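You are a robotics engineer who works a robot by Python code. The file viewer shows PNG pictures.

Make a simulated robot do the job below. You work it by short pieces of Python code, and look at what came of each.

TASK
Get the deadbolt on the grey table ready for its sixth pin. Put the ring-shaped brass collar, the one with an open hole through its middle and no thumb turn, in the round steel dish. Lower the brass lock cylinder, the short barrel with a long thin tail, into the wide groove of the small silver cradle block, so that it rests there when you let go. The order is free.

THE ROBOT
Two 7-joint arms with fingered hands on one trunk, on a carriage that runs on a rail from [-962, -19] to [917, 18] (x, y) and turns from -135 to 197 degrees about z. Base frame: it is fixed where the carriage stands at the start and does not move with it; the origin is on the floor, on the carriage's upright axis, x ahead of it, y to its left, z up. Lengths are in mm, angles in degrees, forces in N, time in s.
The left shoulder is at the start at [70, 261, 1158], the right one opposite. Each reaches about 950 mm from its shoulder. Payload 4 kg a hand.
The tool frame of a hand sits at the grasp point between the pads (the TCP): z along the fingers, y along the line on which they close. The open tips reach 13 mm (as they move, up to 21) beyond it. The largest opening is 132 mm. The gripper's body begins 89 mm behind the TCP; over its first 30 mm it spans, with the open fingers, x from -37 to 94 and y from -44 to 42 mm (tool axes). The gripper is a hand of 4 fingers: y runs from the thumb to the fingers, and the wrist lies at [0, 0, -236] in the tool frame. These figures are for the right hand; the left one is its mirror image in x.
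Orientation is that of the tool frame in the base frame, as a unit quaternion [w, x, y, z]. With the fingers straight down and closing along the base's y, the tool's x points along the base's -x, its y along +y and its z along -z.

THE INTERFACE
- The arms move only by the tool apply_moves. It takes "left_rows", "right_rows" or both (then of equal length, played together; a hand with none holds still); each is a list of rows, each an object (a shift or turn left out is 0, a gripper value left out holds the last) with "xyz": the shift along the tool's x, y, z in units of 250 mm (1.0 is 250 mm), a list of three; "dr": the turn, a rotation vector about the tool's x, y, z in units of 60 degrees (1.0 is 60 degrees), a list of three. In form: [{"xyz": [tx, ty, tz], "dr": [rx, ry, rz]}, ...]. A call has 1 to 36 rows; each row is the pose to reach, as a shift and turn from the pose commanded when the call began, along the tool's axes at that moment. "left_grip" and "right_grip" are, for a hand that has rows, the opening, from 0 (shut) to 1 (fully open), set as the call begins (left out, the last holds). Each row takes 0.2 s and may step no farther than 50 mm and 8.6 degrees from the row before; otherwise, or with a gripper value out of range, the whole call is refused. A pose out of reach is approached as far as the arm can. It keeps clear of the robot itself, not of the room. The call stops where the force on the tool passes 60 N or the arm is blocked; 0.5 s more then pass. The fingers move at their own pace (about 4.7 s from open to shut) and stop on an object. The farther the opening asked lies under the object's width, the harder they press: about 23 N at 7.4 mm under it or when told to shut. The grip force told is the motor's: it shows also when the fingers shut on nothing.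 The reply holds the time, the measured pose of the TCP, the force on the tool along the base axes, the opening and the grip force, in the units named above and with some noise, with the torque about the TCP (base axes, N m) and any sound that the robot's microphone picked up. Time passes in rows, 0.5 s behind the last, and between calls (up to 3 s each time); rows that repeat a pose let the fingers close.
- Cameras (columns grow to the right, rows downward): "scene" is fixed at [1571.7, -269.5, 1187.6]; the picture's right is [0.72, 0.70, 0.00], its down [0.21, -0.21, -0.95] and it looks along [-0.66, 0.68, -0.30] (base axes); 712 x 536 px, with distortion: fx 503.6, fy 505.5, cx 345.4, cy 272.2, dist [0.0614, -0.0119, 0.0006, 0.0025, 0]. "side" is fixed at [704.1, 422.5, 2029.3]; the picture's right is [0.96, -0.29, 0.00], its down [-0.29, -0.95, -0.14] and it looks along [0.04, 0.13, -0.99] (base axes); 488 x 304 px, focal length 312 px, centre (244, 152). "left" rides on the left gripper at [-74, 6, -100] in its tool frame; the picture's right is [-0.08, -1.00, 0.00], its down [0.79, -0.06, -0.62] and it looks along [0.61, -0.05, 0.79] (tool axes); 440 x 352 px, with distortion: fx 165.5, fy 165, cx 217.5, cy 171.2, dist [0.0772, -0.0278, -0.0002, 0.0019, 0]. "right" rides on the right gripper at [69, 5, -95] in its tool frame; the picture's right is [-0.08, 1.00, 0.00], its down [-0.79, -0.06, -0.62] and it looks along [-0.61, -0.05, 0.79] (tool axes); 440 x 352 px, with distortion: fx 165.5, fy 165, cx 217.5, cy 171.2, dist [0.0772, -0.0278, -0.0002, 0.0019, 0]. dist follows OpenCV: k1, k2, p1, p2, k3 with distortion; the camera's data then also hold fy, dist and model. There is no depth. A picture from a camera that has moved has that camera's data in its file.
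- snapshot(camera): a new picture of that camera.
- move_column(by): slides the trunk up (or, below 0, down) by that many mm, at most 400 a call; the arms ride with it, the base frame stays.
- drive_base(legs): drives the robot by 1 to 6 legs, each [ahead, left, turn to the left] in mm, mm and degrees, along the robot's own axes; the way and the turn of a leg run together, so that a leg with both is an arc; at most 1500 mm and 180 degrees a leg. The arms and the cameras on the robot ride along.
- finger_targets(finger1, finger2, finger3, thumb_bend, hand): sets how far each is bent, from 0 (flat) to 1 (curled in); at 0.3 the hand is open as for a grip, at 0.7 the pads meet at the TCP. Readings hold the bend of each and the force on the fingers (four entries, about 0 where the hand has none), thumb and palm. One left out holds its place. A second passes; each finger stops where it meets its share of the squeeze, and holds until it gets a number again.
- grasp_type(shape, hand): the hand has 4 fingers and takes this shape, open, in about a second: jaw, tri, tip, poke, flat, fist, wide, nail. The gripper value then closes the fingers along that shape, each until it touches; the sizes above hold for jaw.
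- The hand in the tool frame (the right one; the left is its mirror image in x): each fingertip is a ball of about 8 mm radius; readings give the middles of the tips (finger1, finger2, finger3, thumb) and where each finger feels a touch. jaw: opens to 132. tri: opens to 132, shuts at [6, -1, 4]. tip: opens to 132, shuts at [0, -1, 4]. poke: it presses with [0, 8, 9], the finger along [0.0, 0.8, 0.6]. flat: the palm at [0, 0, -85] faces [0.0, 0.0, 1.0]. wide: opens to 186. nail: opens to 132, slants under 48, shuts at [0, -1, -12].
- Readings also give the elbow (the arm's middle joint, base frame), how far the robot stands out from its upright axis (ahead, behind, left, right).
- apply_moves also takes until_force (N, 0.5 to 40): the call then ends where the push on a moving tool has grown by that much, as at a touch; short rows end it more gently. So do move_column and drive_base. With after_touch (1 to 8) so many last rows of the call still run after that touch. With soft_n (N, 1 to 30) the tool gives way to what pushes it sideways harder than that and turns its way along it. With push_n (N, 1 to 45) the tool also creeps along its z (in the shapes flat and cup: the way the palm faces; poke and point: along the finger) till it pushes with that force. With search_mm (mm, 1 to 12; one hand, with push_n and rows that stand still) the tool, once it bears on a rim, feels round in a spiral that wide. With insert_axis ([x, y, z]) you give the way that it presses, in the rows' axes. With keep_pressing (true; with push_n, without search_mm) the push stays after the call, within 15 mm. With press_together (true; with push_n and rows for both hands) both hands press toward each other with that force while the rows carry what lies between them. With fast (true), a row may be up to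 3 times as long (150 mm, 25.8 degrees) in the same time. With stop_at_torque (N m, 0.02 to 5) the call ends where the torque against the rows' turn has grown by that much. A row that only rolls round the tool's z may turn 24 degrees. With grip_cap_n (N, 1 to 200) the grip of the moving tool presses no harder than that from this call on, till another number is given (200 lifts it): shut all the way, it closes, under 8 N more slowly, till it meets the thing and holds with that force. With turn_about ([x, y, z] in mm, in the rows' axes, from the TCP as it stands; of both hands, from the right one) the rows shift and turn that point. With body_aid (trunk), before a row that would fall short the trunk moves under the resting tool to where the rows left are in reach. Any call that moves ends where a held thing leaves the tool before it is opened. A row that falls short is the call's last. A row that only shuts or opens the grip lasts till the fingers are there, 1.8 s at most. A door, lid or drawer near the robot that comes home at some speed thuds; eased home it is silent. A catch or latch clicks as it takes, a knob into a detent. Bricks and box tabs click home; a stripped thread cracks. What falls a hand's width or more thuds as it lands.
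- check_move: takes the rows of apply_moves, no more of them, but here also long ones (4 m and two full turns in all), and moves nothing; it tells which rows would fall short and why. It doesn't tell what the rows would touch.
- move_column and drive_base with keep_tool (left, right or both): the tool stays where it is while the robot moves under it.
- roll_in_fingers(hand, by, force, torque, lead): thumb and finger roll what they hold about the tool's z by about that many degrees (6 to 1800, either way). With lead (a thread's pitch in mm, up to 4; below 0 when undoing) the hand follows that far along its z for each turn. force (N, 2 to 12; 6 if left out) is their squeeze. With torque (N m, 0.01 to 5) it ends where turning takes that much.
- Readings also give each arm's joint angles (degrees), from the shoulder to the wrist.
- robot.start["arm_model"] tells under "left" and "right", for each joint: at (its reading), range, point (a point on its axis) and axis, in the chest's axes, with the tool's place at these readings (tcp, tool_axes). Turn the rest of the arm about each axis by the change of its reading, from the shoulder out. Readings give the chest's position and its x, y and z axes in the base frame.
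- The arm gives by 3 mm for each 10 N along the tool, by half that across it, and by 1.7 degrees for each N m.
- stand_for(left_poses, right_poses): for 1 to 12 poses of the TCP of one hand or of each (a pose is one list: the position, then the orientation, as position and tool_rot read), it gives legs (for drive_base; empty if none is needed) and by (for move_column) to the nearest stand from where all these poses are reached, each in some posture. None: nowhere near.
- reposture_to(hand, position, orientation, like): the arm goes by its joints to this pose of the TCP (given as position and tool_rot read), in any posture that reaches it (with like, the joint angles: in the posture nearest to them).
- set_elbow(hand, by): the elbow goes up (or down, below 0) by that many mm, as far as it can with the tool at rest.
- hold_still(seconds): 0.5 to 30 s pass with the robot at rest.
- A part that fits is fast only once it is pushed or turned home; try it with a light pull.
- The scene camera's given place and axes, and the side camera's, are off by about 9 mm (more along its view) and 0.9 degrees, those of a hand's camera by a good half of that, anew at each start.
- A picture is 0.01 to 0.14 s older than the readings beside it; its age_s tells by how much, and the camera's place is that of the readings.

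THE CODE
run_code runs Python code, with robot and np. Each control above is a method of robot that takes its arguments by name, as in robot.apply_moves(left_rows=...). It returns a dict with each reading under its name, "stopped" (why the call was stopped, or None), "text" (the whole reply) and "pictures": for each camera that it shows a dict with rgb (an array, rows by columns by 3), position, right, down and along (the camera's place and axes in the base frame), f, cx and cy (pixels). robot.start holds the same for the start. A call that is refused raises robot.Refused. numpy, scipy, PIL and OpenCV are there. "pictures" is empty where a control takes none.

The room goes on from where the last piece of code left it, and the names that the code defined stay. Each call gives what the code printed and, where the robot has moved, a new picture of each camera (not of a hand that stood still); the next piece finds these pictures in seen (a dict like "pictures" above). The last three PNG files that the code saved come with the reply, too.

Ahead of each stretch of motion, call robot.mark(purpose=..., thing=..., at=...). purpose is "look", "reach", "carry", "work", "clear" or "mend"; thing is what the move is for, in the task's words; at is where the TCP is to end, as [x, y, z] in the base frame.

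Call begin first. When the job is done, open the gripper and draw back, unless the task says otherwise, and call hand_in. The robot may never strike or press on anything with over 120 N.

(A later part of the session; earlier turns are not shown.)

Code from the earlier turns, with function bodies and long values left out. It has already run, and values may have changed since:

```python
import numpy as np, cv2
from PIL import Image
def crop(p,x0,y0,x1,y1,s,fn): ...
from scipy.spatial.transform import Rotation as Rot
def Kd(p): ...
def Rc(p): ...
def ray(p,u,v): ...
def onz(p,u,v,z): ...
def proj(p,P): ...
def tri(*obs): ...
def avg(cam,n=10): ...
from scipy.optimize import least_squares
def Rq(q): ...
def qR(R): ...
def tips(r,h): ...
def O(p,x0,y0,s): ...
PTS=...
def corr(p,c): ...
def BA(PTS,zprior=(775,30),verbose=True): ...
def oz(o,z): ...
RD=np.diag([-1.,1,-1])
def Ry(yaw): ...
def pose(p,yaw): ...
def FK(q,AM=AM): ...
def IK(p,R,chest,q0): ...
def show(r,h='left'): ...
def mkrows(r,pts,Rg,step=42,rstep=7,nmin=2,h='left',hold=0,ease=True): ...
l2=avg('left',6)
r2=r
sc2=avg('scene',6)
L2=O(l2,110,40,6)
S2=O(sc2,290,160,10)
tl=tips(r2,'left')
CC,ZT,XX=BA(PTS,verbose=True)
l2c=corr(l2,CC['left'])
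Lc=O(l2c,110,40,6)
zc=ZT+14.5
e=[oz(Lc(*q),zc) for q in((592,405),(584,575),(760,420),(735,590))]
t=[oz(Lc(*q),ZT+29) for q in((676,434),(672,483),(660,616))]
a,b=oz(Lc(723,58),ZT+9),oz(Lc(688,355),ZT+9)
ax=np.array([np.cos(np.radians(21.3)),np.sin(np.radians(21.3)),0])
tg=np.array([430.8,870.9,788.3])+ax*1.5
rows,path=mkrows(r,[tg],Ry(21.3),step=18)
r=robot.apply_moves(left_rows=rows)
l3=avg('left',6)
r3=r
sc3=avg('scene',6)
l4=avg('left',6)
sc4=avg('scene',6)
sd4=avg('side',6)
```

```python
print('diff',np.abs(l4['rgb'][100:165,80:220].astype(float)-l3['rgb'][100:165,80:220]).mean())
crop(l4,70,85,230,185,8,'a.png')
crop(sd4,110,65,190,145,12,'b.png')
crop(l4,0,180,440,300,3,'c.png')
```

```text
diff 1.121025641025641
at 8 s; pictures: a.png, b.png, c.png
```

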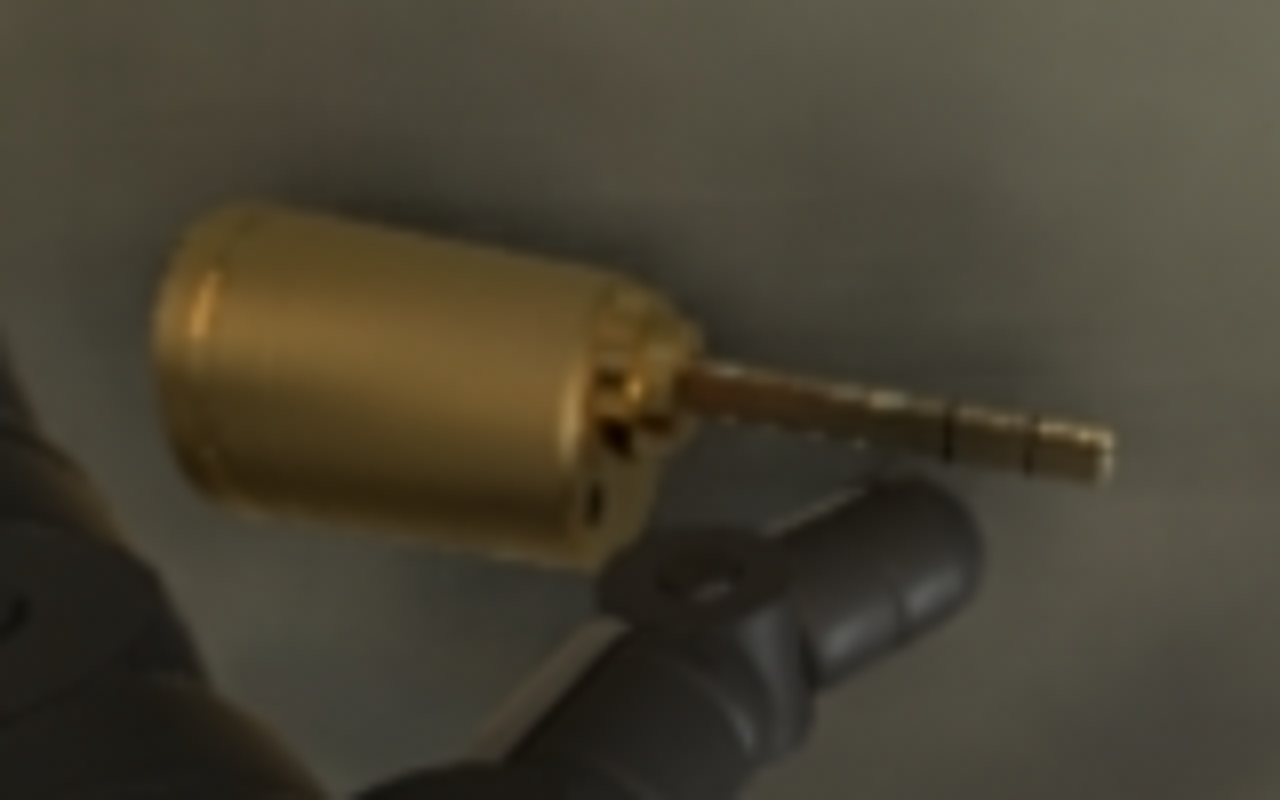

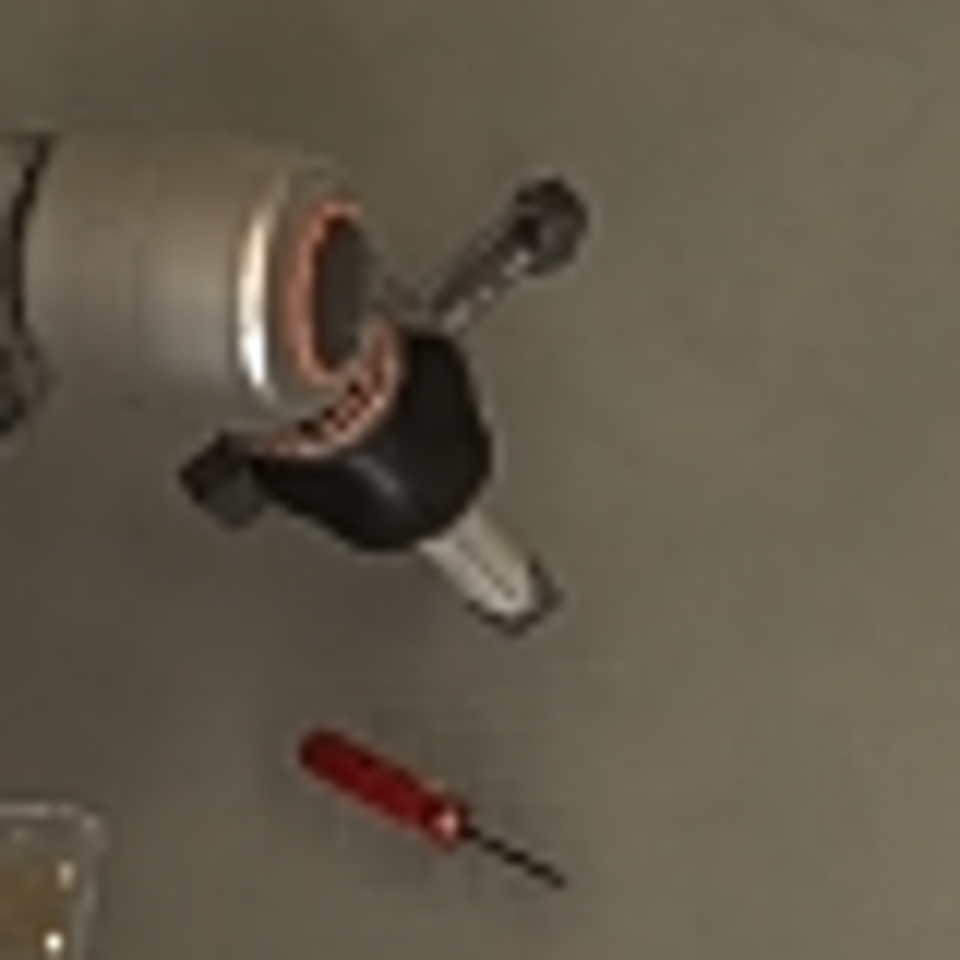

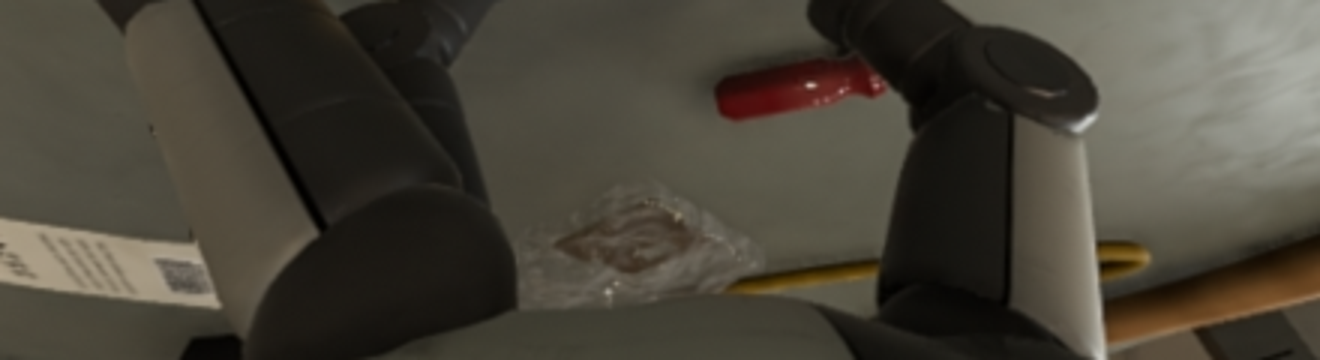

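```python
from scipy.spatial import ConvexHull
def cylpts(c,yaw,pitch,rad,L,n=48):
    a=np.array([np.cos(np.radians(yaw))*np.cos(np.radians(pitch)),np.sin(np.radians(yaw))*np.cos(np.radians(pitch)),np.sin(np.radians(pitch))])
    b=np.cross([0,0,1],a);b/=np.linalg.norm(b);u=np.cross(a,b);th=np.linspace(0,2*np.pi,n,endpoint=False)
    ring=rad*(np.cos(th)[:,None]*b+np.sin(th)[:,None]*u)
    return c+ring+a*L/2,c+ring-a*L/2
def hulld(p,P,q):
    H=ConvexHull(proj(p,P));return (np.array(q)@H.equations[:,:2].T+H.equations[:,2]).max(1)
def overlay(p,polys,x0,y0,x1,y1,s,fn,gain=1.):
    im=cv2.resize(np.clip(p['rgb'][y0:y1,x0:x1]*gain,0,255).astype(np.uint8),None,fx=s,fy=s,interpolation=cv2.INTER_CUBIC)
    for P in polys:
        q=((proj(p,P)-[x0,y0]+.5)*s-.5).round().astype(np.int32);cv2.polylines(im,[q],True,(0,255,255),1,cv2.LINE_AA)
    Image.fromarray(im).save(fn)
l4c=corr(l4,CC['left']);Lc=O(l4c,70,85,8);sc4c=corr(sc4,CC['scene'])
sil=[Lc(*q)[1:3] for q in((290,210),(450,243),(600,275),(270,520),(420,545),(570,570),(152,330),(175,248),(160,410),(190,480),(220,208))]
def f(x): return np.r_[hulld(l4c,np.vstack(cylpts(x[:3],x[3],0,14.5,33)),sil),(x[2]-776.8)/1.5]
s=least_squares(f,[420,950,777,-70]);print(s.x.round(1),s.fun.round(1))
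cy=s.x
overlay(l4c,cylpts(cy[:3],cy[3],0,14.5,33),70,85,230,185,8,'a.png',1.6)
overlay(sc4c,cylpts(cy[:3],cy[3],0,14.5,33),310,205,370,255,18,'b.png',1.3)
S3=O(sc4c,310,205,18)
print('tail tip',tri(Lc(1110,455)[:3],S3(535,595)[:3]))
for z in(771,776,781):
    a,b=oz(Lc(1110,455),z),oz(Lc(700,385),z);ax=np.array([np.cos(np.radians(cy[3])),np.sin(np.radians(cy[3])),0]);lat=np.cross([0,0,1],ax)
    print(z,a,b,np.degrees(np.arctan2(*(a-b)[1::-1])),(a-cy[:3])@ax,(a-cy[:3])@lat,(b-cy[:3])@lat)
print(tips(r,'left').round(0))
q,e,el=IK(np.r_[cy[:2],788],Ry(cy[3]),np.array(r['chest position']),np.array(r['left_joint angles']));print(q.round(0),e)
tg=np.r_[cy[:2],788]
p0=np.array(r['left_position'])
rows,path=mkrows(r,[p0+[0,0,80],tg+[0,0,80],tg],Ry(cy[3]))
print(robot.check_move(left_rows=rows)['text'])
print(robot.stand_for(left_poses=[pose(tg,cy[3])])['text'])
```

```text
[412.1 947.6 776.1 -75.3] [-0.3 -0.3 -0.5 -0.2 -0.2 -0.1  0.3  0.6 -0.4 -0.6 -0.1 -0.5]
tail tip (array([435. , 888.1, 776.7]), [0.5, 0.5])
771 [432.6 887.3 771. ] [421.3 927.3 771. ] -74.22501404458592 63.537901315799076 4.512852086466286 3.746061735462571
776 [435.1 888.3 776. ] [424.3 926.6 776. ] -74.2523795631789 63.205865379322816 7.1848835490221346 6.469783755275279
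781 [437.7 889.2 781. ] [427.3 926.  781. ] -74.21924669048462 62.99595435614619 9.928227742219356 9.218911866417137
[[416. 976. 803.]
 [420. 904. 785.]
 [374. 959. 802.]
 [447. 840. 787.]]
[  23.  113.  -97.   82.  -90.   17. -172.] 164.61971645824607
left hand would fall short: row 7, 8, 9, 10, 11, 12, 13, 14, 15, 16 (row 7: joint 7 at its end (1 is at the shoulder); short by 7.0 mm and 4.0 degrees; another posture of the arm reaches the last pose; with body_aid the robot looks for a place from which the rows are in reach)
left fingertips at the last pose, as now bent (base frame): [[518.0, 953.0, 799.0], [445.0, 957.0, 782.0], [506.0, 997.0, 799.0], [378.0, 940.0, 783.0]]
legs: []
by: -100.0
at 8 s; pictures: scene, side, a.png, b.png
```

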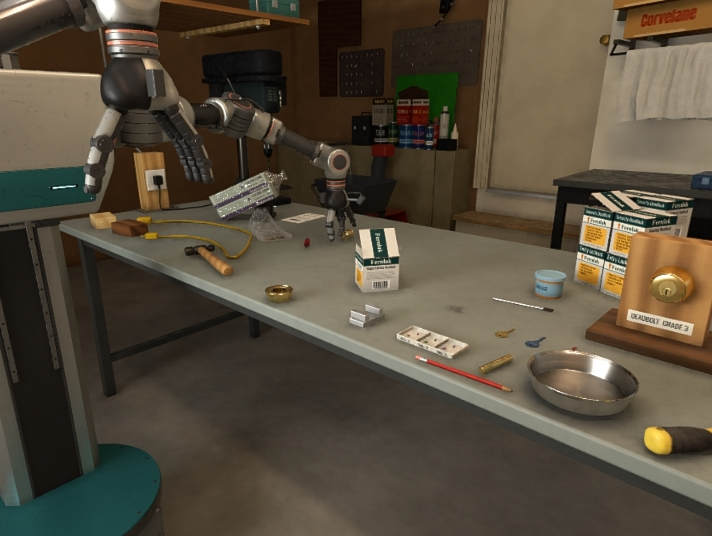

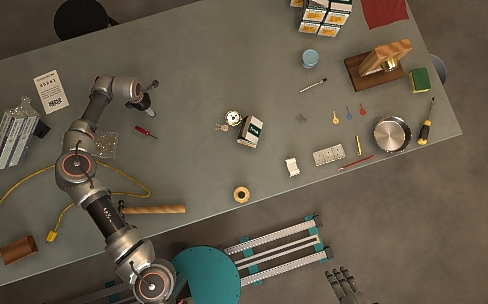

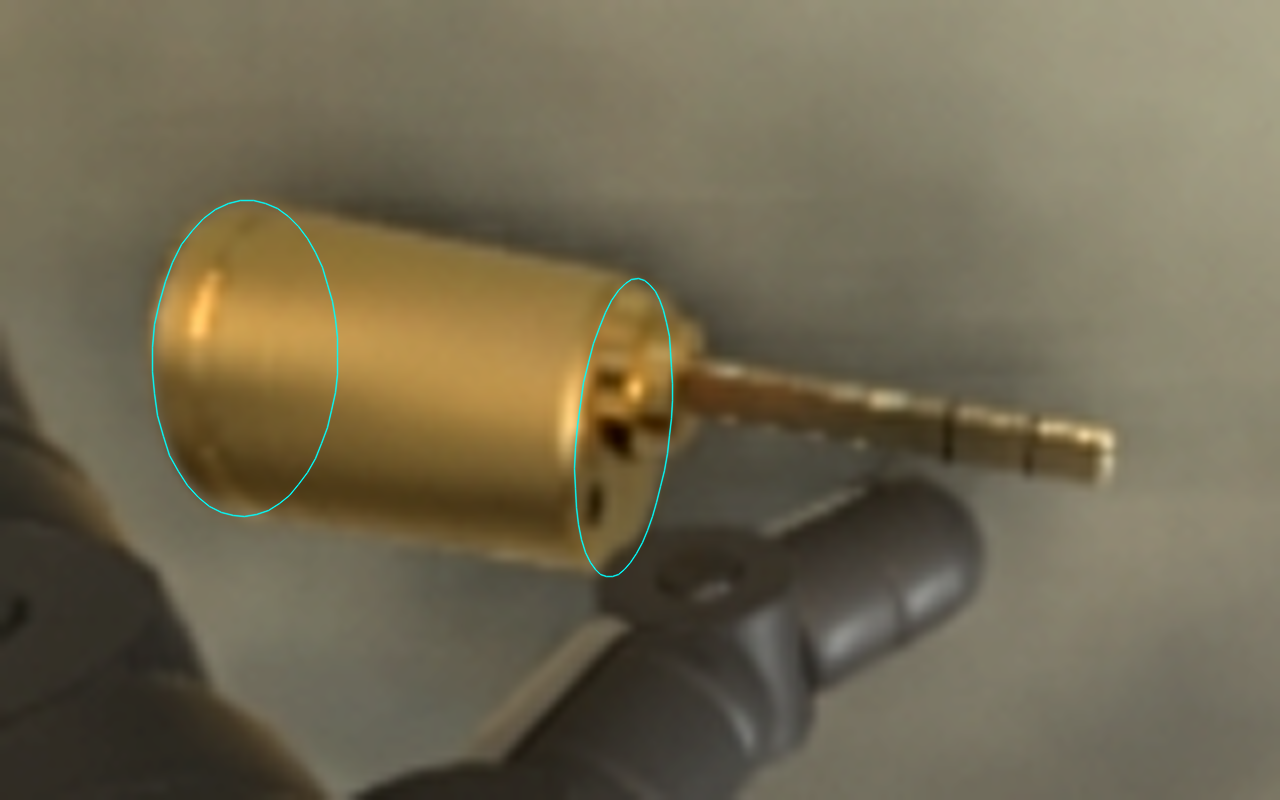

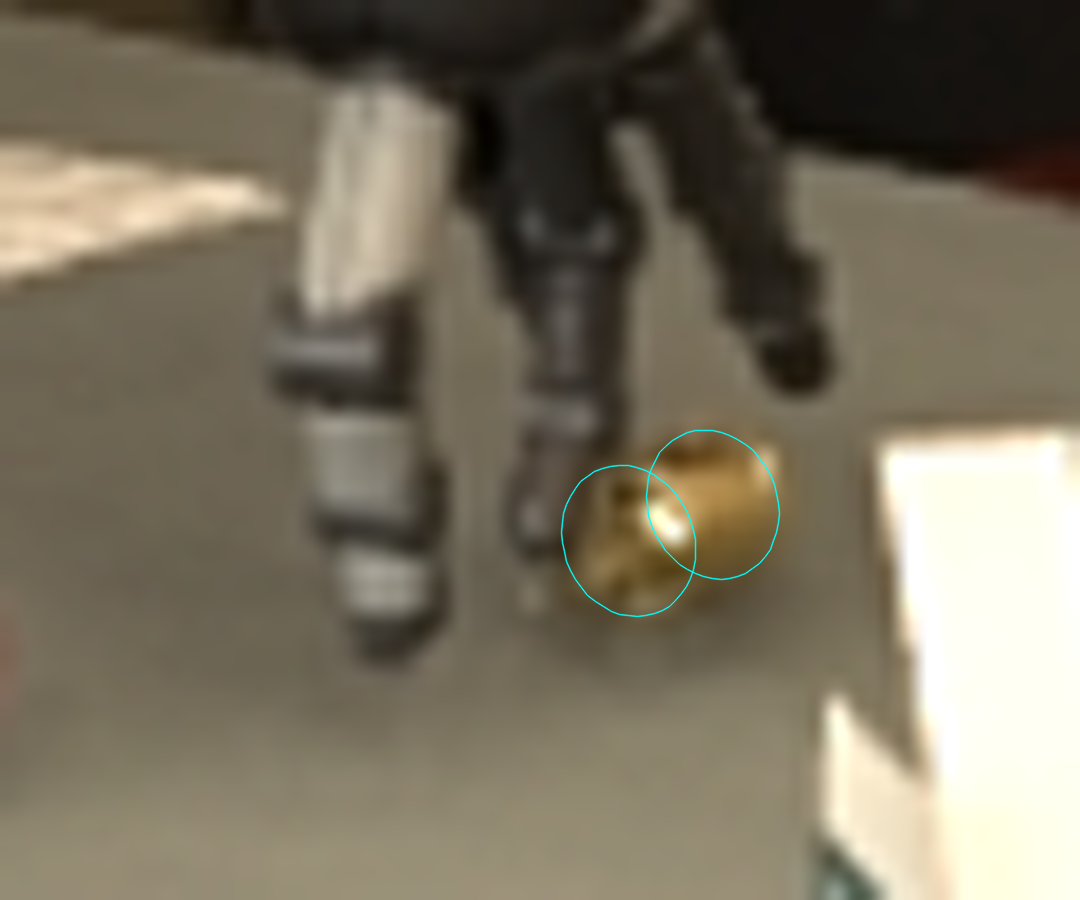

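```python
def RL(yaw,lean): return Rot.from_euler('z',yaw,degrees=True).as_matrix()@Rot.from_euler('y',-lean,degrees=True).as_matrix()@RD
from math import comb
def plan(r,pts,Rg,f0=0.,f1=1.,step=42,rstep=7.5,h='left',nmin=2,hold=0):
    p0=np.array(r[h+'_position']);R0=Rq(r[h+'_tool_rot'])
    P=np.array([p0]+[np.array(p,float) for p in pts]);ts=np.linspace(0,1,600);n=len(P)-1
    Cv=sum(comb(n,i)*((1-ts)**(n-i)*ts**i)[:,None]*P[i] for i in range(n+1))
    s=np.r_[0,np.cumsum(np.linalg.norm(np.diff(Cv,axis=0),axis=1))]
    rv=Rot.from_matrix(R0.T@Rg).as_rotvec(degrees=True)
    g=np.clip((s/s[-1]-f0)/(f1-f0),0,1);g=g*g*(3-2*g)
    m=np.r_[0,np.cumsum(np.hypot(np.diff(s)/step,np.diff(g)*np.linalg.norm(rv)/rstep))]
    N=nmin
    while True:
        w=np.ones(N)
        if N>=3:w[0]=w[-1]=.5
        if N>=6:w[0]=w[-1]=.3;w[1]=w[-2]=.7
        w/=w.sum()
        if w.max()*m[-1]<=1:break
        N+=1
    rows=[];poses=[]
    for f in np.cumsum(w):
        p=np.array([np.interp(f*m[-1],m,Cv[:,k]) for k in range(3)]);gg=np.interp(f*m[-1],m,g)
        rows.append({'xyz':(R0.T@(p-p0)/250).tolist(),'dr':(rv*gg/60).tolist()})
        poses.append((p,R0@Rot.from_rotvec(rv*gg,degrees=True).as_matrix()))
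    return rows+[rows[-1]]*hold,poses
cyc=np.array([412.5,947.6,776.6]);cyaw=-74.5
ax=np.array([np.cos(np.radians(cyaw)),np.sin(np.radians(cyaw)),0])
Rg=RL(cyaw+180,15)
tg=cyc+ax*1.5+[0,0,6.5]-Rg@[0,0,4.4]
rows,poses=plan(r,[p0+[0,0,70],tg+[0,0,70],tg],Rg,.1,.88,step=25)
ft=np.array(r['left_fingertips'])
def dcyl(P):
    d=P-cyc;a=d@ax;rad=np.linalg.norm(d-np.outer(a,ax),axis=1)
    return np.hypot(np.maximum(abs(a)-17,0),np.maximum(rad-14.5,0))-9
for p,R in poses:
    T=p+ft@R.T;print(p.round(0),dcyl(T).round(0),T[:,2].round(0))
print(robot.check_move(left_rows=rows)['text'])
q,e,el=IK(tg,Rg,np.array(r['chest position']),np.array(r['left_joint angles']));print(q.round(0),e)
```

```text
[433. 872. 797.] [14. 18. 25. 87.] [810. 792. 810. 794.]
[432. 875. 813.] [29. 20. 38. 86.] [826. 807. 825. 810.]
[431. 880. 824.] [42. 26. 54. 83.] [839. 819. 837. 820.]
[430. 885. 831.] [53. 31. 67. 80.] [847. 826. 845. 827.]
[428. 890. 836.] [63. 35. 77. 76.] [853. 831. 850. 831.]
[426. 896. 839.] [71. 39. 86. 71.] [858. 835. 854. 834.]
[425. 902. 841.] [79. 41. 93. 66.] [860. 837. 855. 836.]
[423. 908. 841.] [86. 43. 98. 60.] [862. 837. 855. 837.]
[422. 914. 840.] [ 91.  43. 101.  54.] [861. 837. 854. 836.]
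[420. 920. 838.] [ 94.  42. 103.  48.] [859. 834. 850. 834.]
[418. 926. 835.] [ 96.  39. 102.  43.] [855. 831. 846. 831.]
[417. 931. 830.] [97. 36. 99. 37.] [850. 825. 839. 826.]
[416. 937. 823.] [96. 30. 95. 32.] [842. 818. 830. 820.]
[414. 942. 811.] [92. 21. 88. 24.] [828. 805. 816. 808.]
[413. 945. 795.] [85. 13. 83. 15.] [812. 789. 800. 792.]
[413. 945. 787.] [83. 11. 81. 13.] [805. 782. 793. 785.]
every row is in reach
left fingertips at the last pose, as now bent (base frame): [[309.0, 937.0, 803.0], [380.0, 938.0, 781.0], [321.0, 894.0, 792.0], [448.0, 957.0, 782.0]]
[  30.  107. -111.   58.  -22.   34.  -65.] 0.0004899720624901542
at 8 s; pictures: scene, side
```

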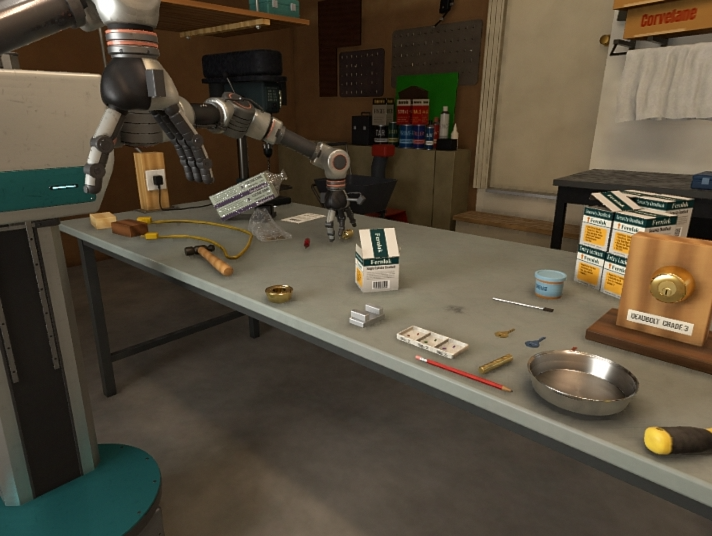

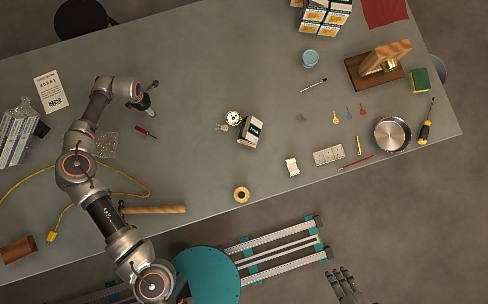

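```python
robot.mark(purpose='mend',thing='brass lock cylinder',at=tg.round(1).tolist())
r=robot.apply_moves(left_rows=rows);show(r);print(tg)
l5=avg('left',6);l5['name']='left';r5=r
sc5=avg('scene',6);sc5['name']='scene'
l5c=corr(l5,CC['left']);sc5c=corr(sc5,CC['scene'])
overlay(l5c,cylpts(cyc,cyaw,0,14.5,33),150,110,310,240,8,'a.png',1.3)
overlay(sc5c,cylpts(cyc,cyaw,0,14.5,33),320,205,380,255,18,'b.png',1.3)
print(tips(r,'left').round(1))
```

```text
stopped: None t 11.5
  position [413.2, 946.7, 785.9]
  tool_rot [-0.079, 0.789, -0.6, -0.102]
  force [-0.2, 0.6, 0.5]
  ft_torque [0.01, 0.01, 0.01]
  width 52.1
  grasp_force 0.1
  shape tip
  bend [0.01, 0.55, 0.01, 0.54]
  finger forces [0.0, 0.1, 0.1, 0.1, 0.1, 0.1]
  fingertips [[-22.9, 103.0, -12.0], [0.1, 34.6, 5.7], [23.2, 102.7, -11.7], [-0.6, -35.2, 2.9]]
  joint angles [74.3, 111.1, -121.8, 50.9, -62.9, 48.0, -50.3]
  elbow [302.9, 625.2, 1175.7]
  base [344.7, 10.7, -0.5] [341.4, 6.0, 1160.1]
{"left joints allow a turn about the tool's z of": [120.0, -290.0]}
[413.20518964 945.0571683  787.35007364]
[[308.8 937.6 803.1]
 [379.5 938.8 780.3]
 [321.  894.8 791. ]
 [446.8 957.4 783.3]]
at 11 s; pictures: scene, left, side, a.png, b.png
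```

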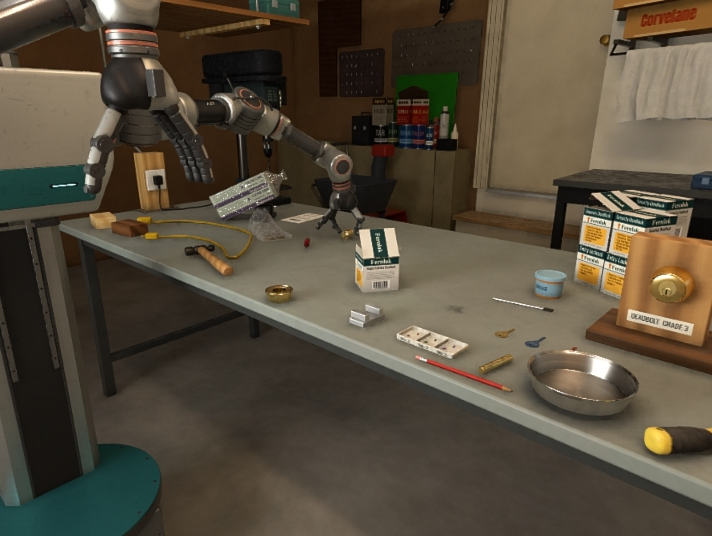

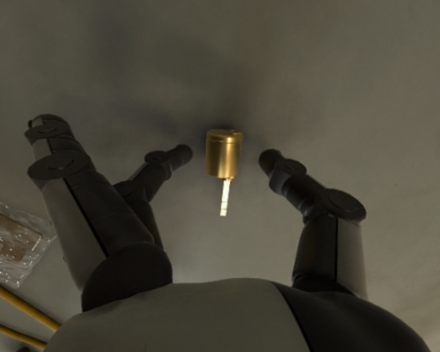

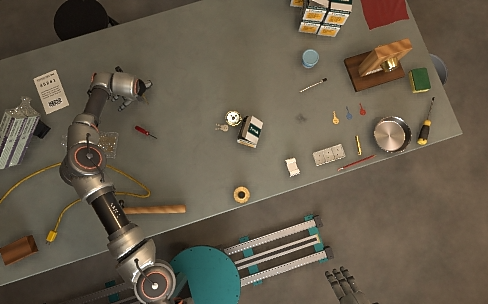

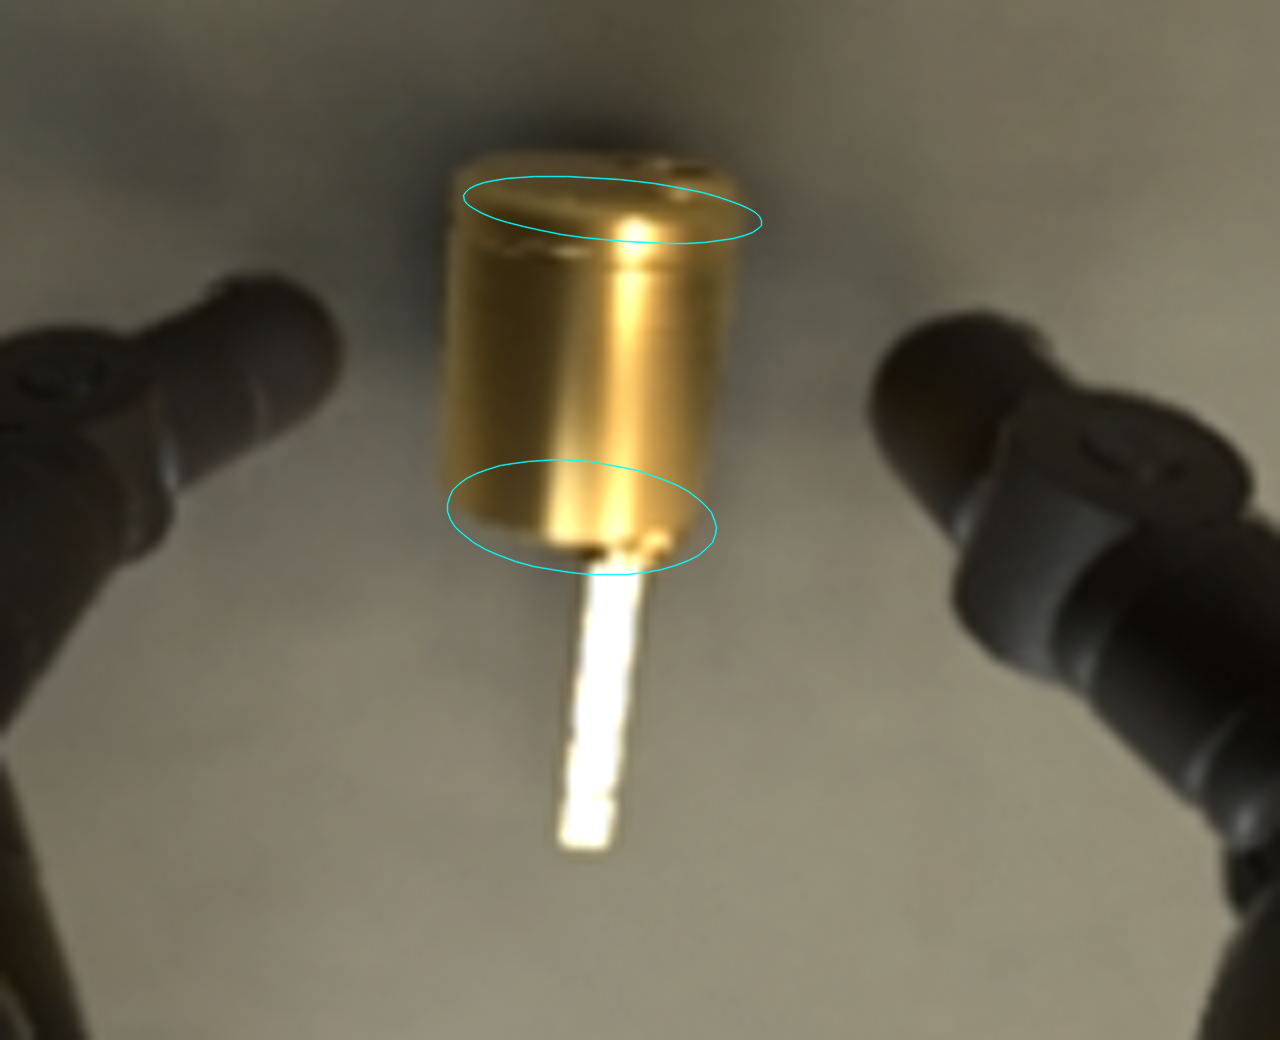

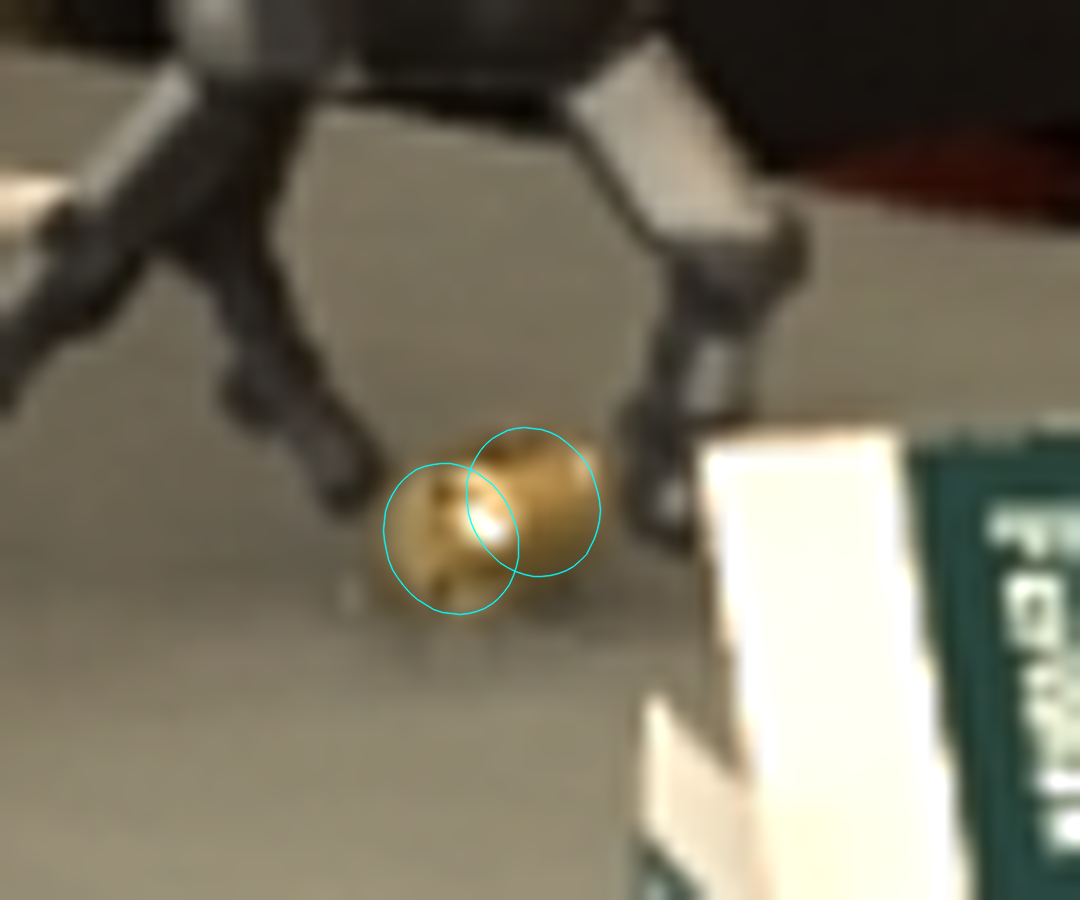

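```python
L5=O(l5c,150,110,8)
sil5=[L5(*q)[1:3] for q in((449,230),(443,350),(440,480),(742,250),(726,370),(705,490),(590,151),(510,154),(690,161),(560,547),(490,528))]
def f(x): 
    P=np.vstack(cylpts(x[:3],x[3],0,x[4],x[5]))
    return np.r_[hulld(l4c,P,sil),hulld(l5c,P,sil5)]
s=least_squares(f,[412,947,777,-74,14.5,33]);print(s.x.round(1),s.fun.round(1))
print('tail',tri(O(l4c,70,85,8)(1112,456)[:3],L5(584,848)[:3]))
Rt=Rq(r['left_tool_rot']);print('in tool',Rt.T@(s.x[:3]-r['left_position']))
m=tips(r,'left')[[1,3]].mean(0)-s.x[:3];print('pinch from centre: along tail',m@ax,'lateral',m@np.cross([0,0,1],ax),'up',m[2])
```

```text
[410.7 948.9 774.  -74.6  14.5  33.1] [-0.  -0.2 -0.6  0.2  0.4  0.7 -0.2  0.  -0.7 -0.6 -0.3 -0.1 -0.1 -0.5
  0.5  0.7  0.2  0.6  0.1  1.2  0.2 -0.2]
tail (array([434. , 887.6, 773.8]), [0.0, 0.0])
in tool [ 0.36771737  1.862987   12.20209734]
pinch from centre: along tail 1.4262999898369528 lateral 2.144840112445175 up 7.801830499298262
at 11 s; pictures: none, as the robot has not moved
```

```python
robot.mark(purpose='reach',thing='brass lock cylinder',at=[412.2,946.5,785.8])
row={'xyz':[0,1.2/250,0]}
r=robot.apply_moves(left_rows=[row]*7,left_grip=0,grip_cap_n=14);show(r)
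l6=avg('left',6);l6['name']='left';r6=r;l6c=corr(l6,CC['left'])
cy5=s.x.copy()
overlay(l6c,cylpts(cy5[:3],cy5[3],0,14.5,33),150,110,310,240,8,'a.png',1.3)
sc6=avg('scene',4);crop(sc6,320,205,380,255,18,'b.png')
```

```text
stopped: None t 13.3
  position [412.4, 945.2, 786.7]
  tool_rot [-0.08, 0.789, -0.6, -0.102]
  force [-0.7, 0.2, 0.9]
  ft_torque [0.02, 0.0, 0.01]
  width 23.5
  grasp_force 13.9
  shape tip
  bend [0.06, 0.64, 0.07, 0.63]
  finger forces [0.0, 9.8, 0.0, 0.1, 9.6, 0.0]
  fingertips [[-23.0, 97.2, -8.0], [0.1, 17.9, 3.4], [23.2, 98.5, -8.0], [0.1, -20.7, 2.5]]
  joint angles [74.1, 111.4, -121.7, 51.4, -63.1, 47.8, -50.1]
  elbow [301.8, 625.9, 1175.9]
  base [344.7, 10.7, -0.5] [341.3, 5.9, 1160.1]
{'left_mean force': [-0.03, -0.12, 0.31], 'left_touch': [None, [0.9, 12.2, 6.4], None, [1.3, -13.2, 6.0]], 'right_mean force': [-0.21, -0.05, 0.05], "left joints allow a turn about the tool's z of": [120.0, -290.0]}
at 13 s; pictures: scene, left, side, a.png, b.png
```

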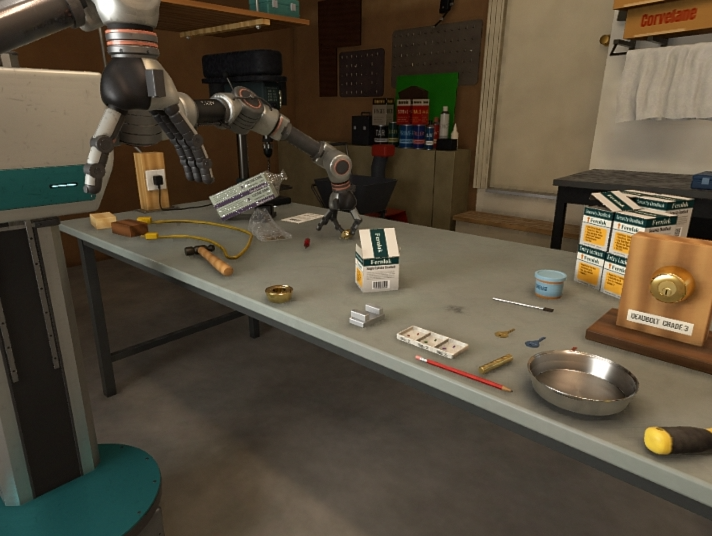

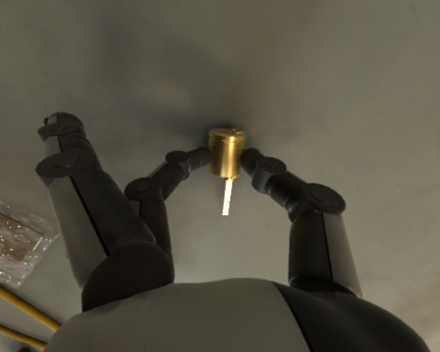

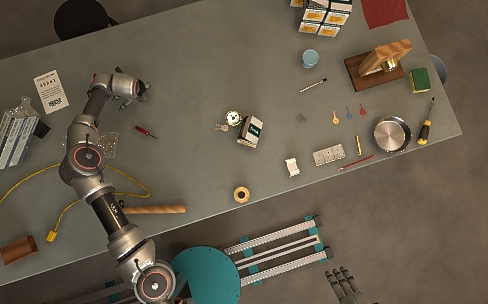

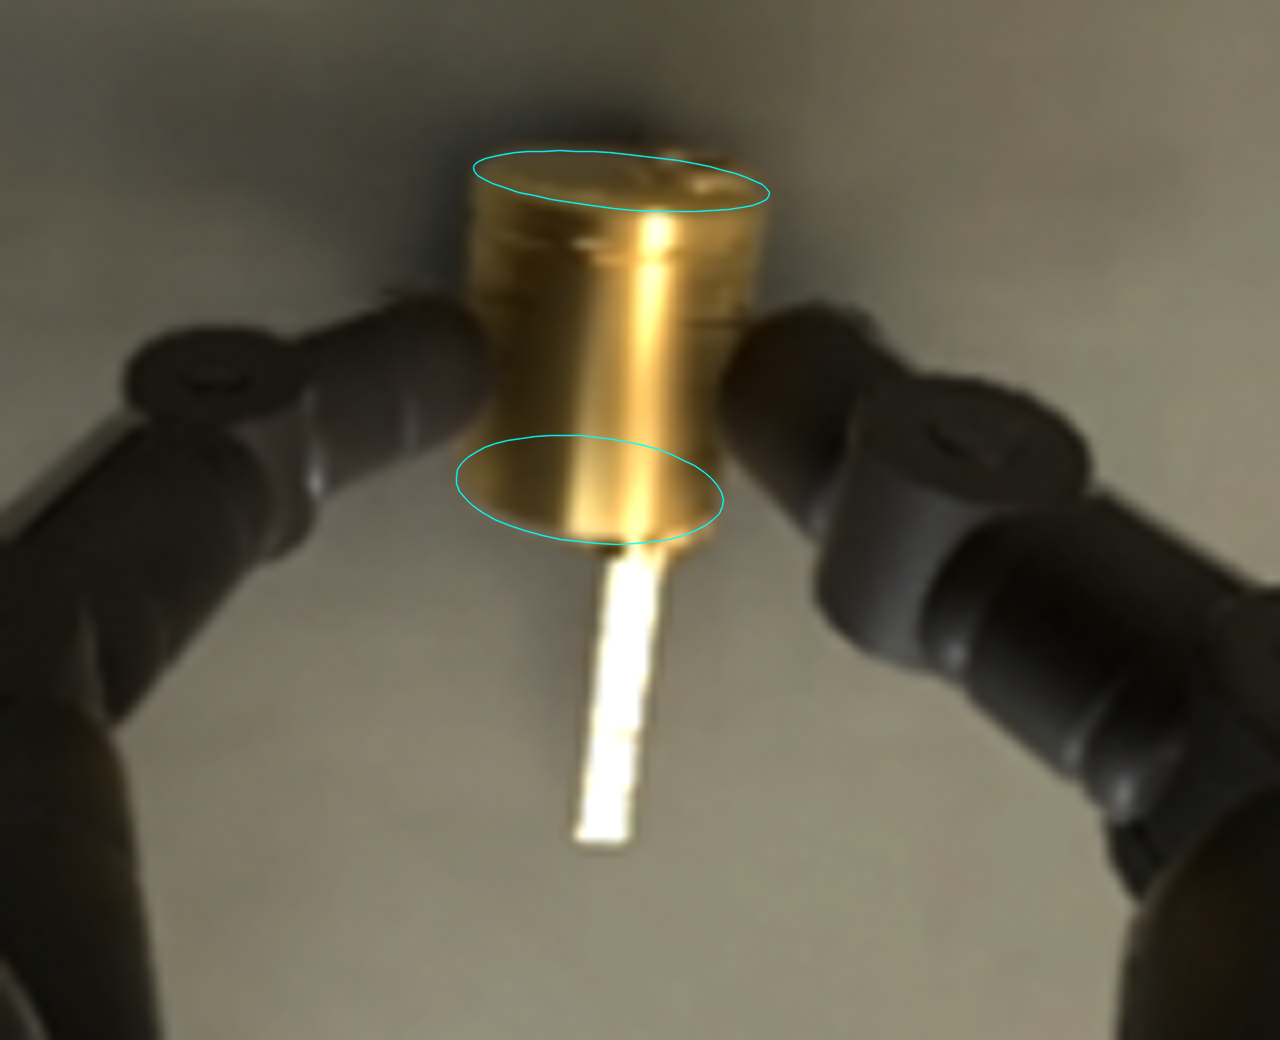

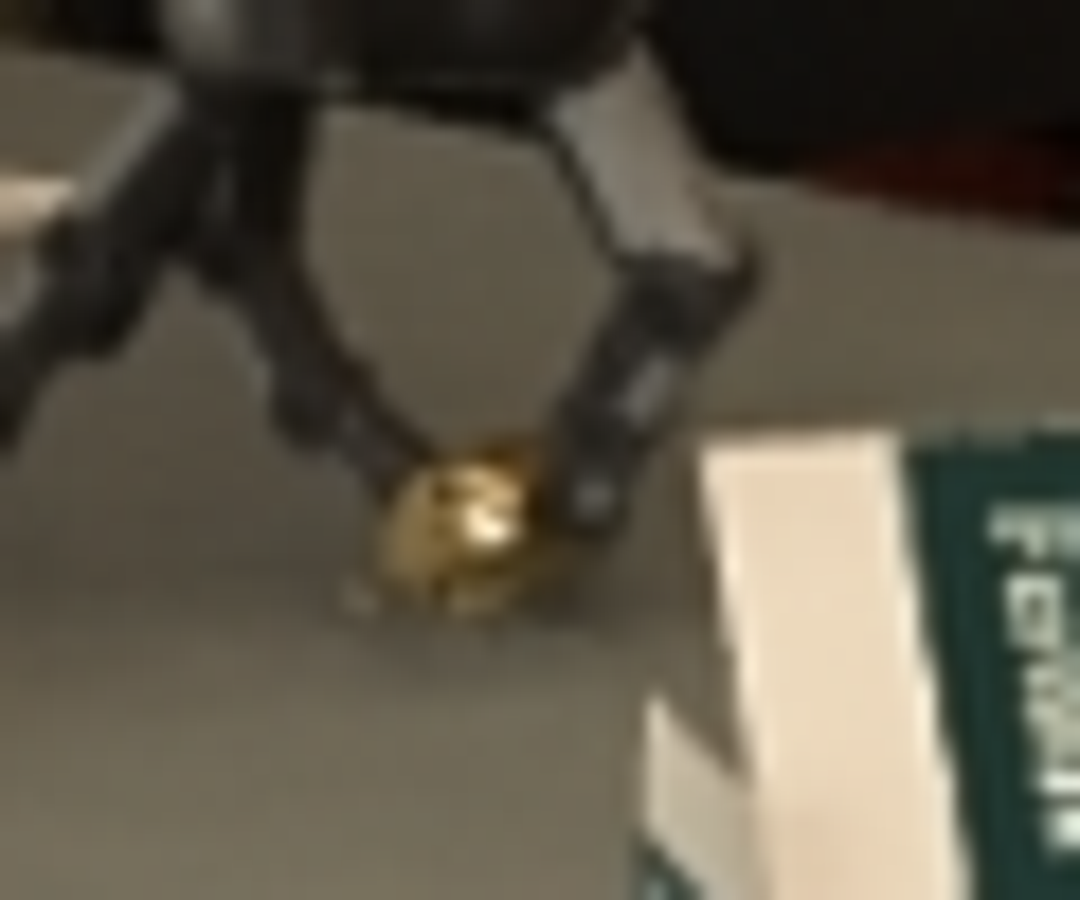

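```python
robot.mark(purpose='carry',thing='brass lock cylinder',at=[928,466,799])
rows,poses=plan(r,[np.array(r['left_position'])+[0,0,14]],Rq(r['left_tool_rot']),step=7,hold=0)
r=robot.apply_moves(left_rows=rows);show(r)
l7=avg('left',6);l7['name']='left';r7=r;l7c=corr(l7,CC['left'])
dl=np.array(r7['left_position'])-r6['left_position']
overlay(l7c,cylpts(cy5[:3]+dl,cy5[3],0,14.5,33),150,110,310,240,8,'a.png',1.3)
sc7=avg('scene',4);crop(sc7,320,205,380,255,18,'b.png')
```

```text
stopped: stopped in row 4 (left hand): the held thing left the tool; the commanded pose is now the measured one t 14.5
  position [411.0, 946.2, 800.3]
  tool_rot [-0.08, 0.789, -0.6, -0.102]
  force [-0.4, 0.4, -0.2]
  ft_torque [0.01, 0.01, 0.0]
  width 11.7
  grasp_force 0.0
  shape tip
  bend [0.07, 0.7, 0.09, 0.66]
  finger forces [0.1, 0.0, 0.0, 0.0, 0.0, 0.0]
  fingertips [[-22.7, 96.1, -7.6], [-0.1, 9.2, 2.4], [22.9, 94.4, -4.8], [0.0, -13.4, 2.3]]
  joint angles [71.8, 112.8, -117.0, 52.6, -65.2, 49.9, -49.4]
  elbow [296.4, 620.4, 1180.8]
  base [344.7, 10.7, -0.5] [340.2, 4.8, 1156.1]
{"left joints allow a turn about the tool's z of": [120.0, -290.0], 'stopped in row 4 (left hand)': 'the held thing left the tool; the commanded pose is now the measured one'}
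at 15 s; pictures: scene, left, side, a.png, b.png
```

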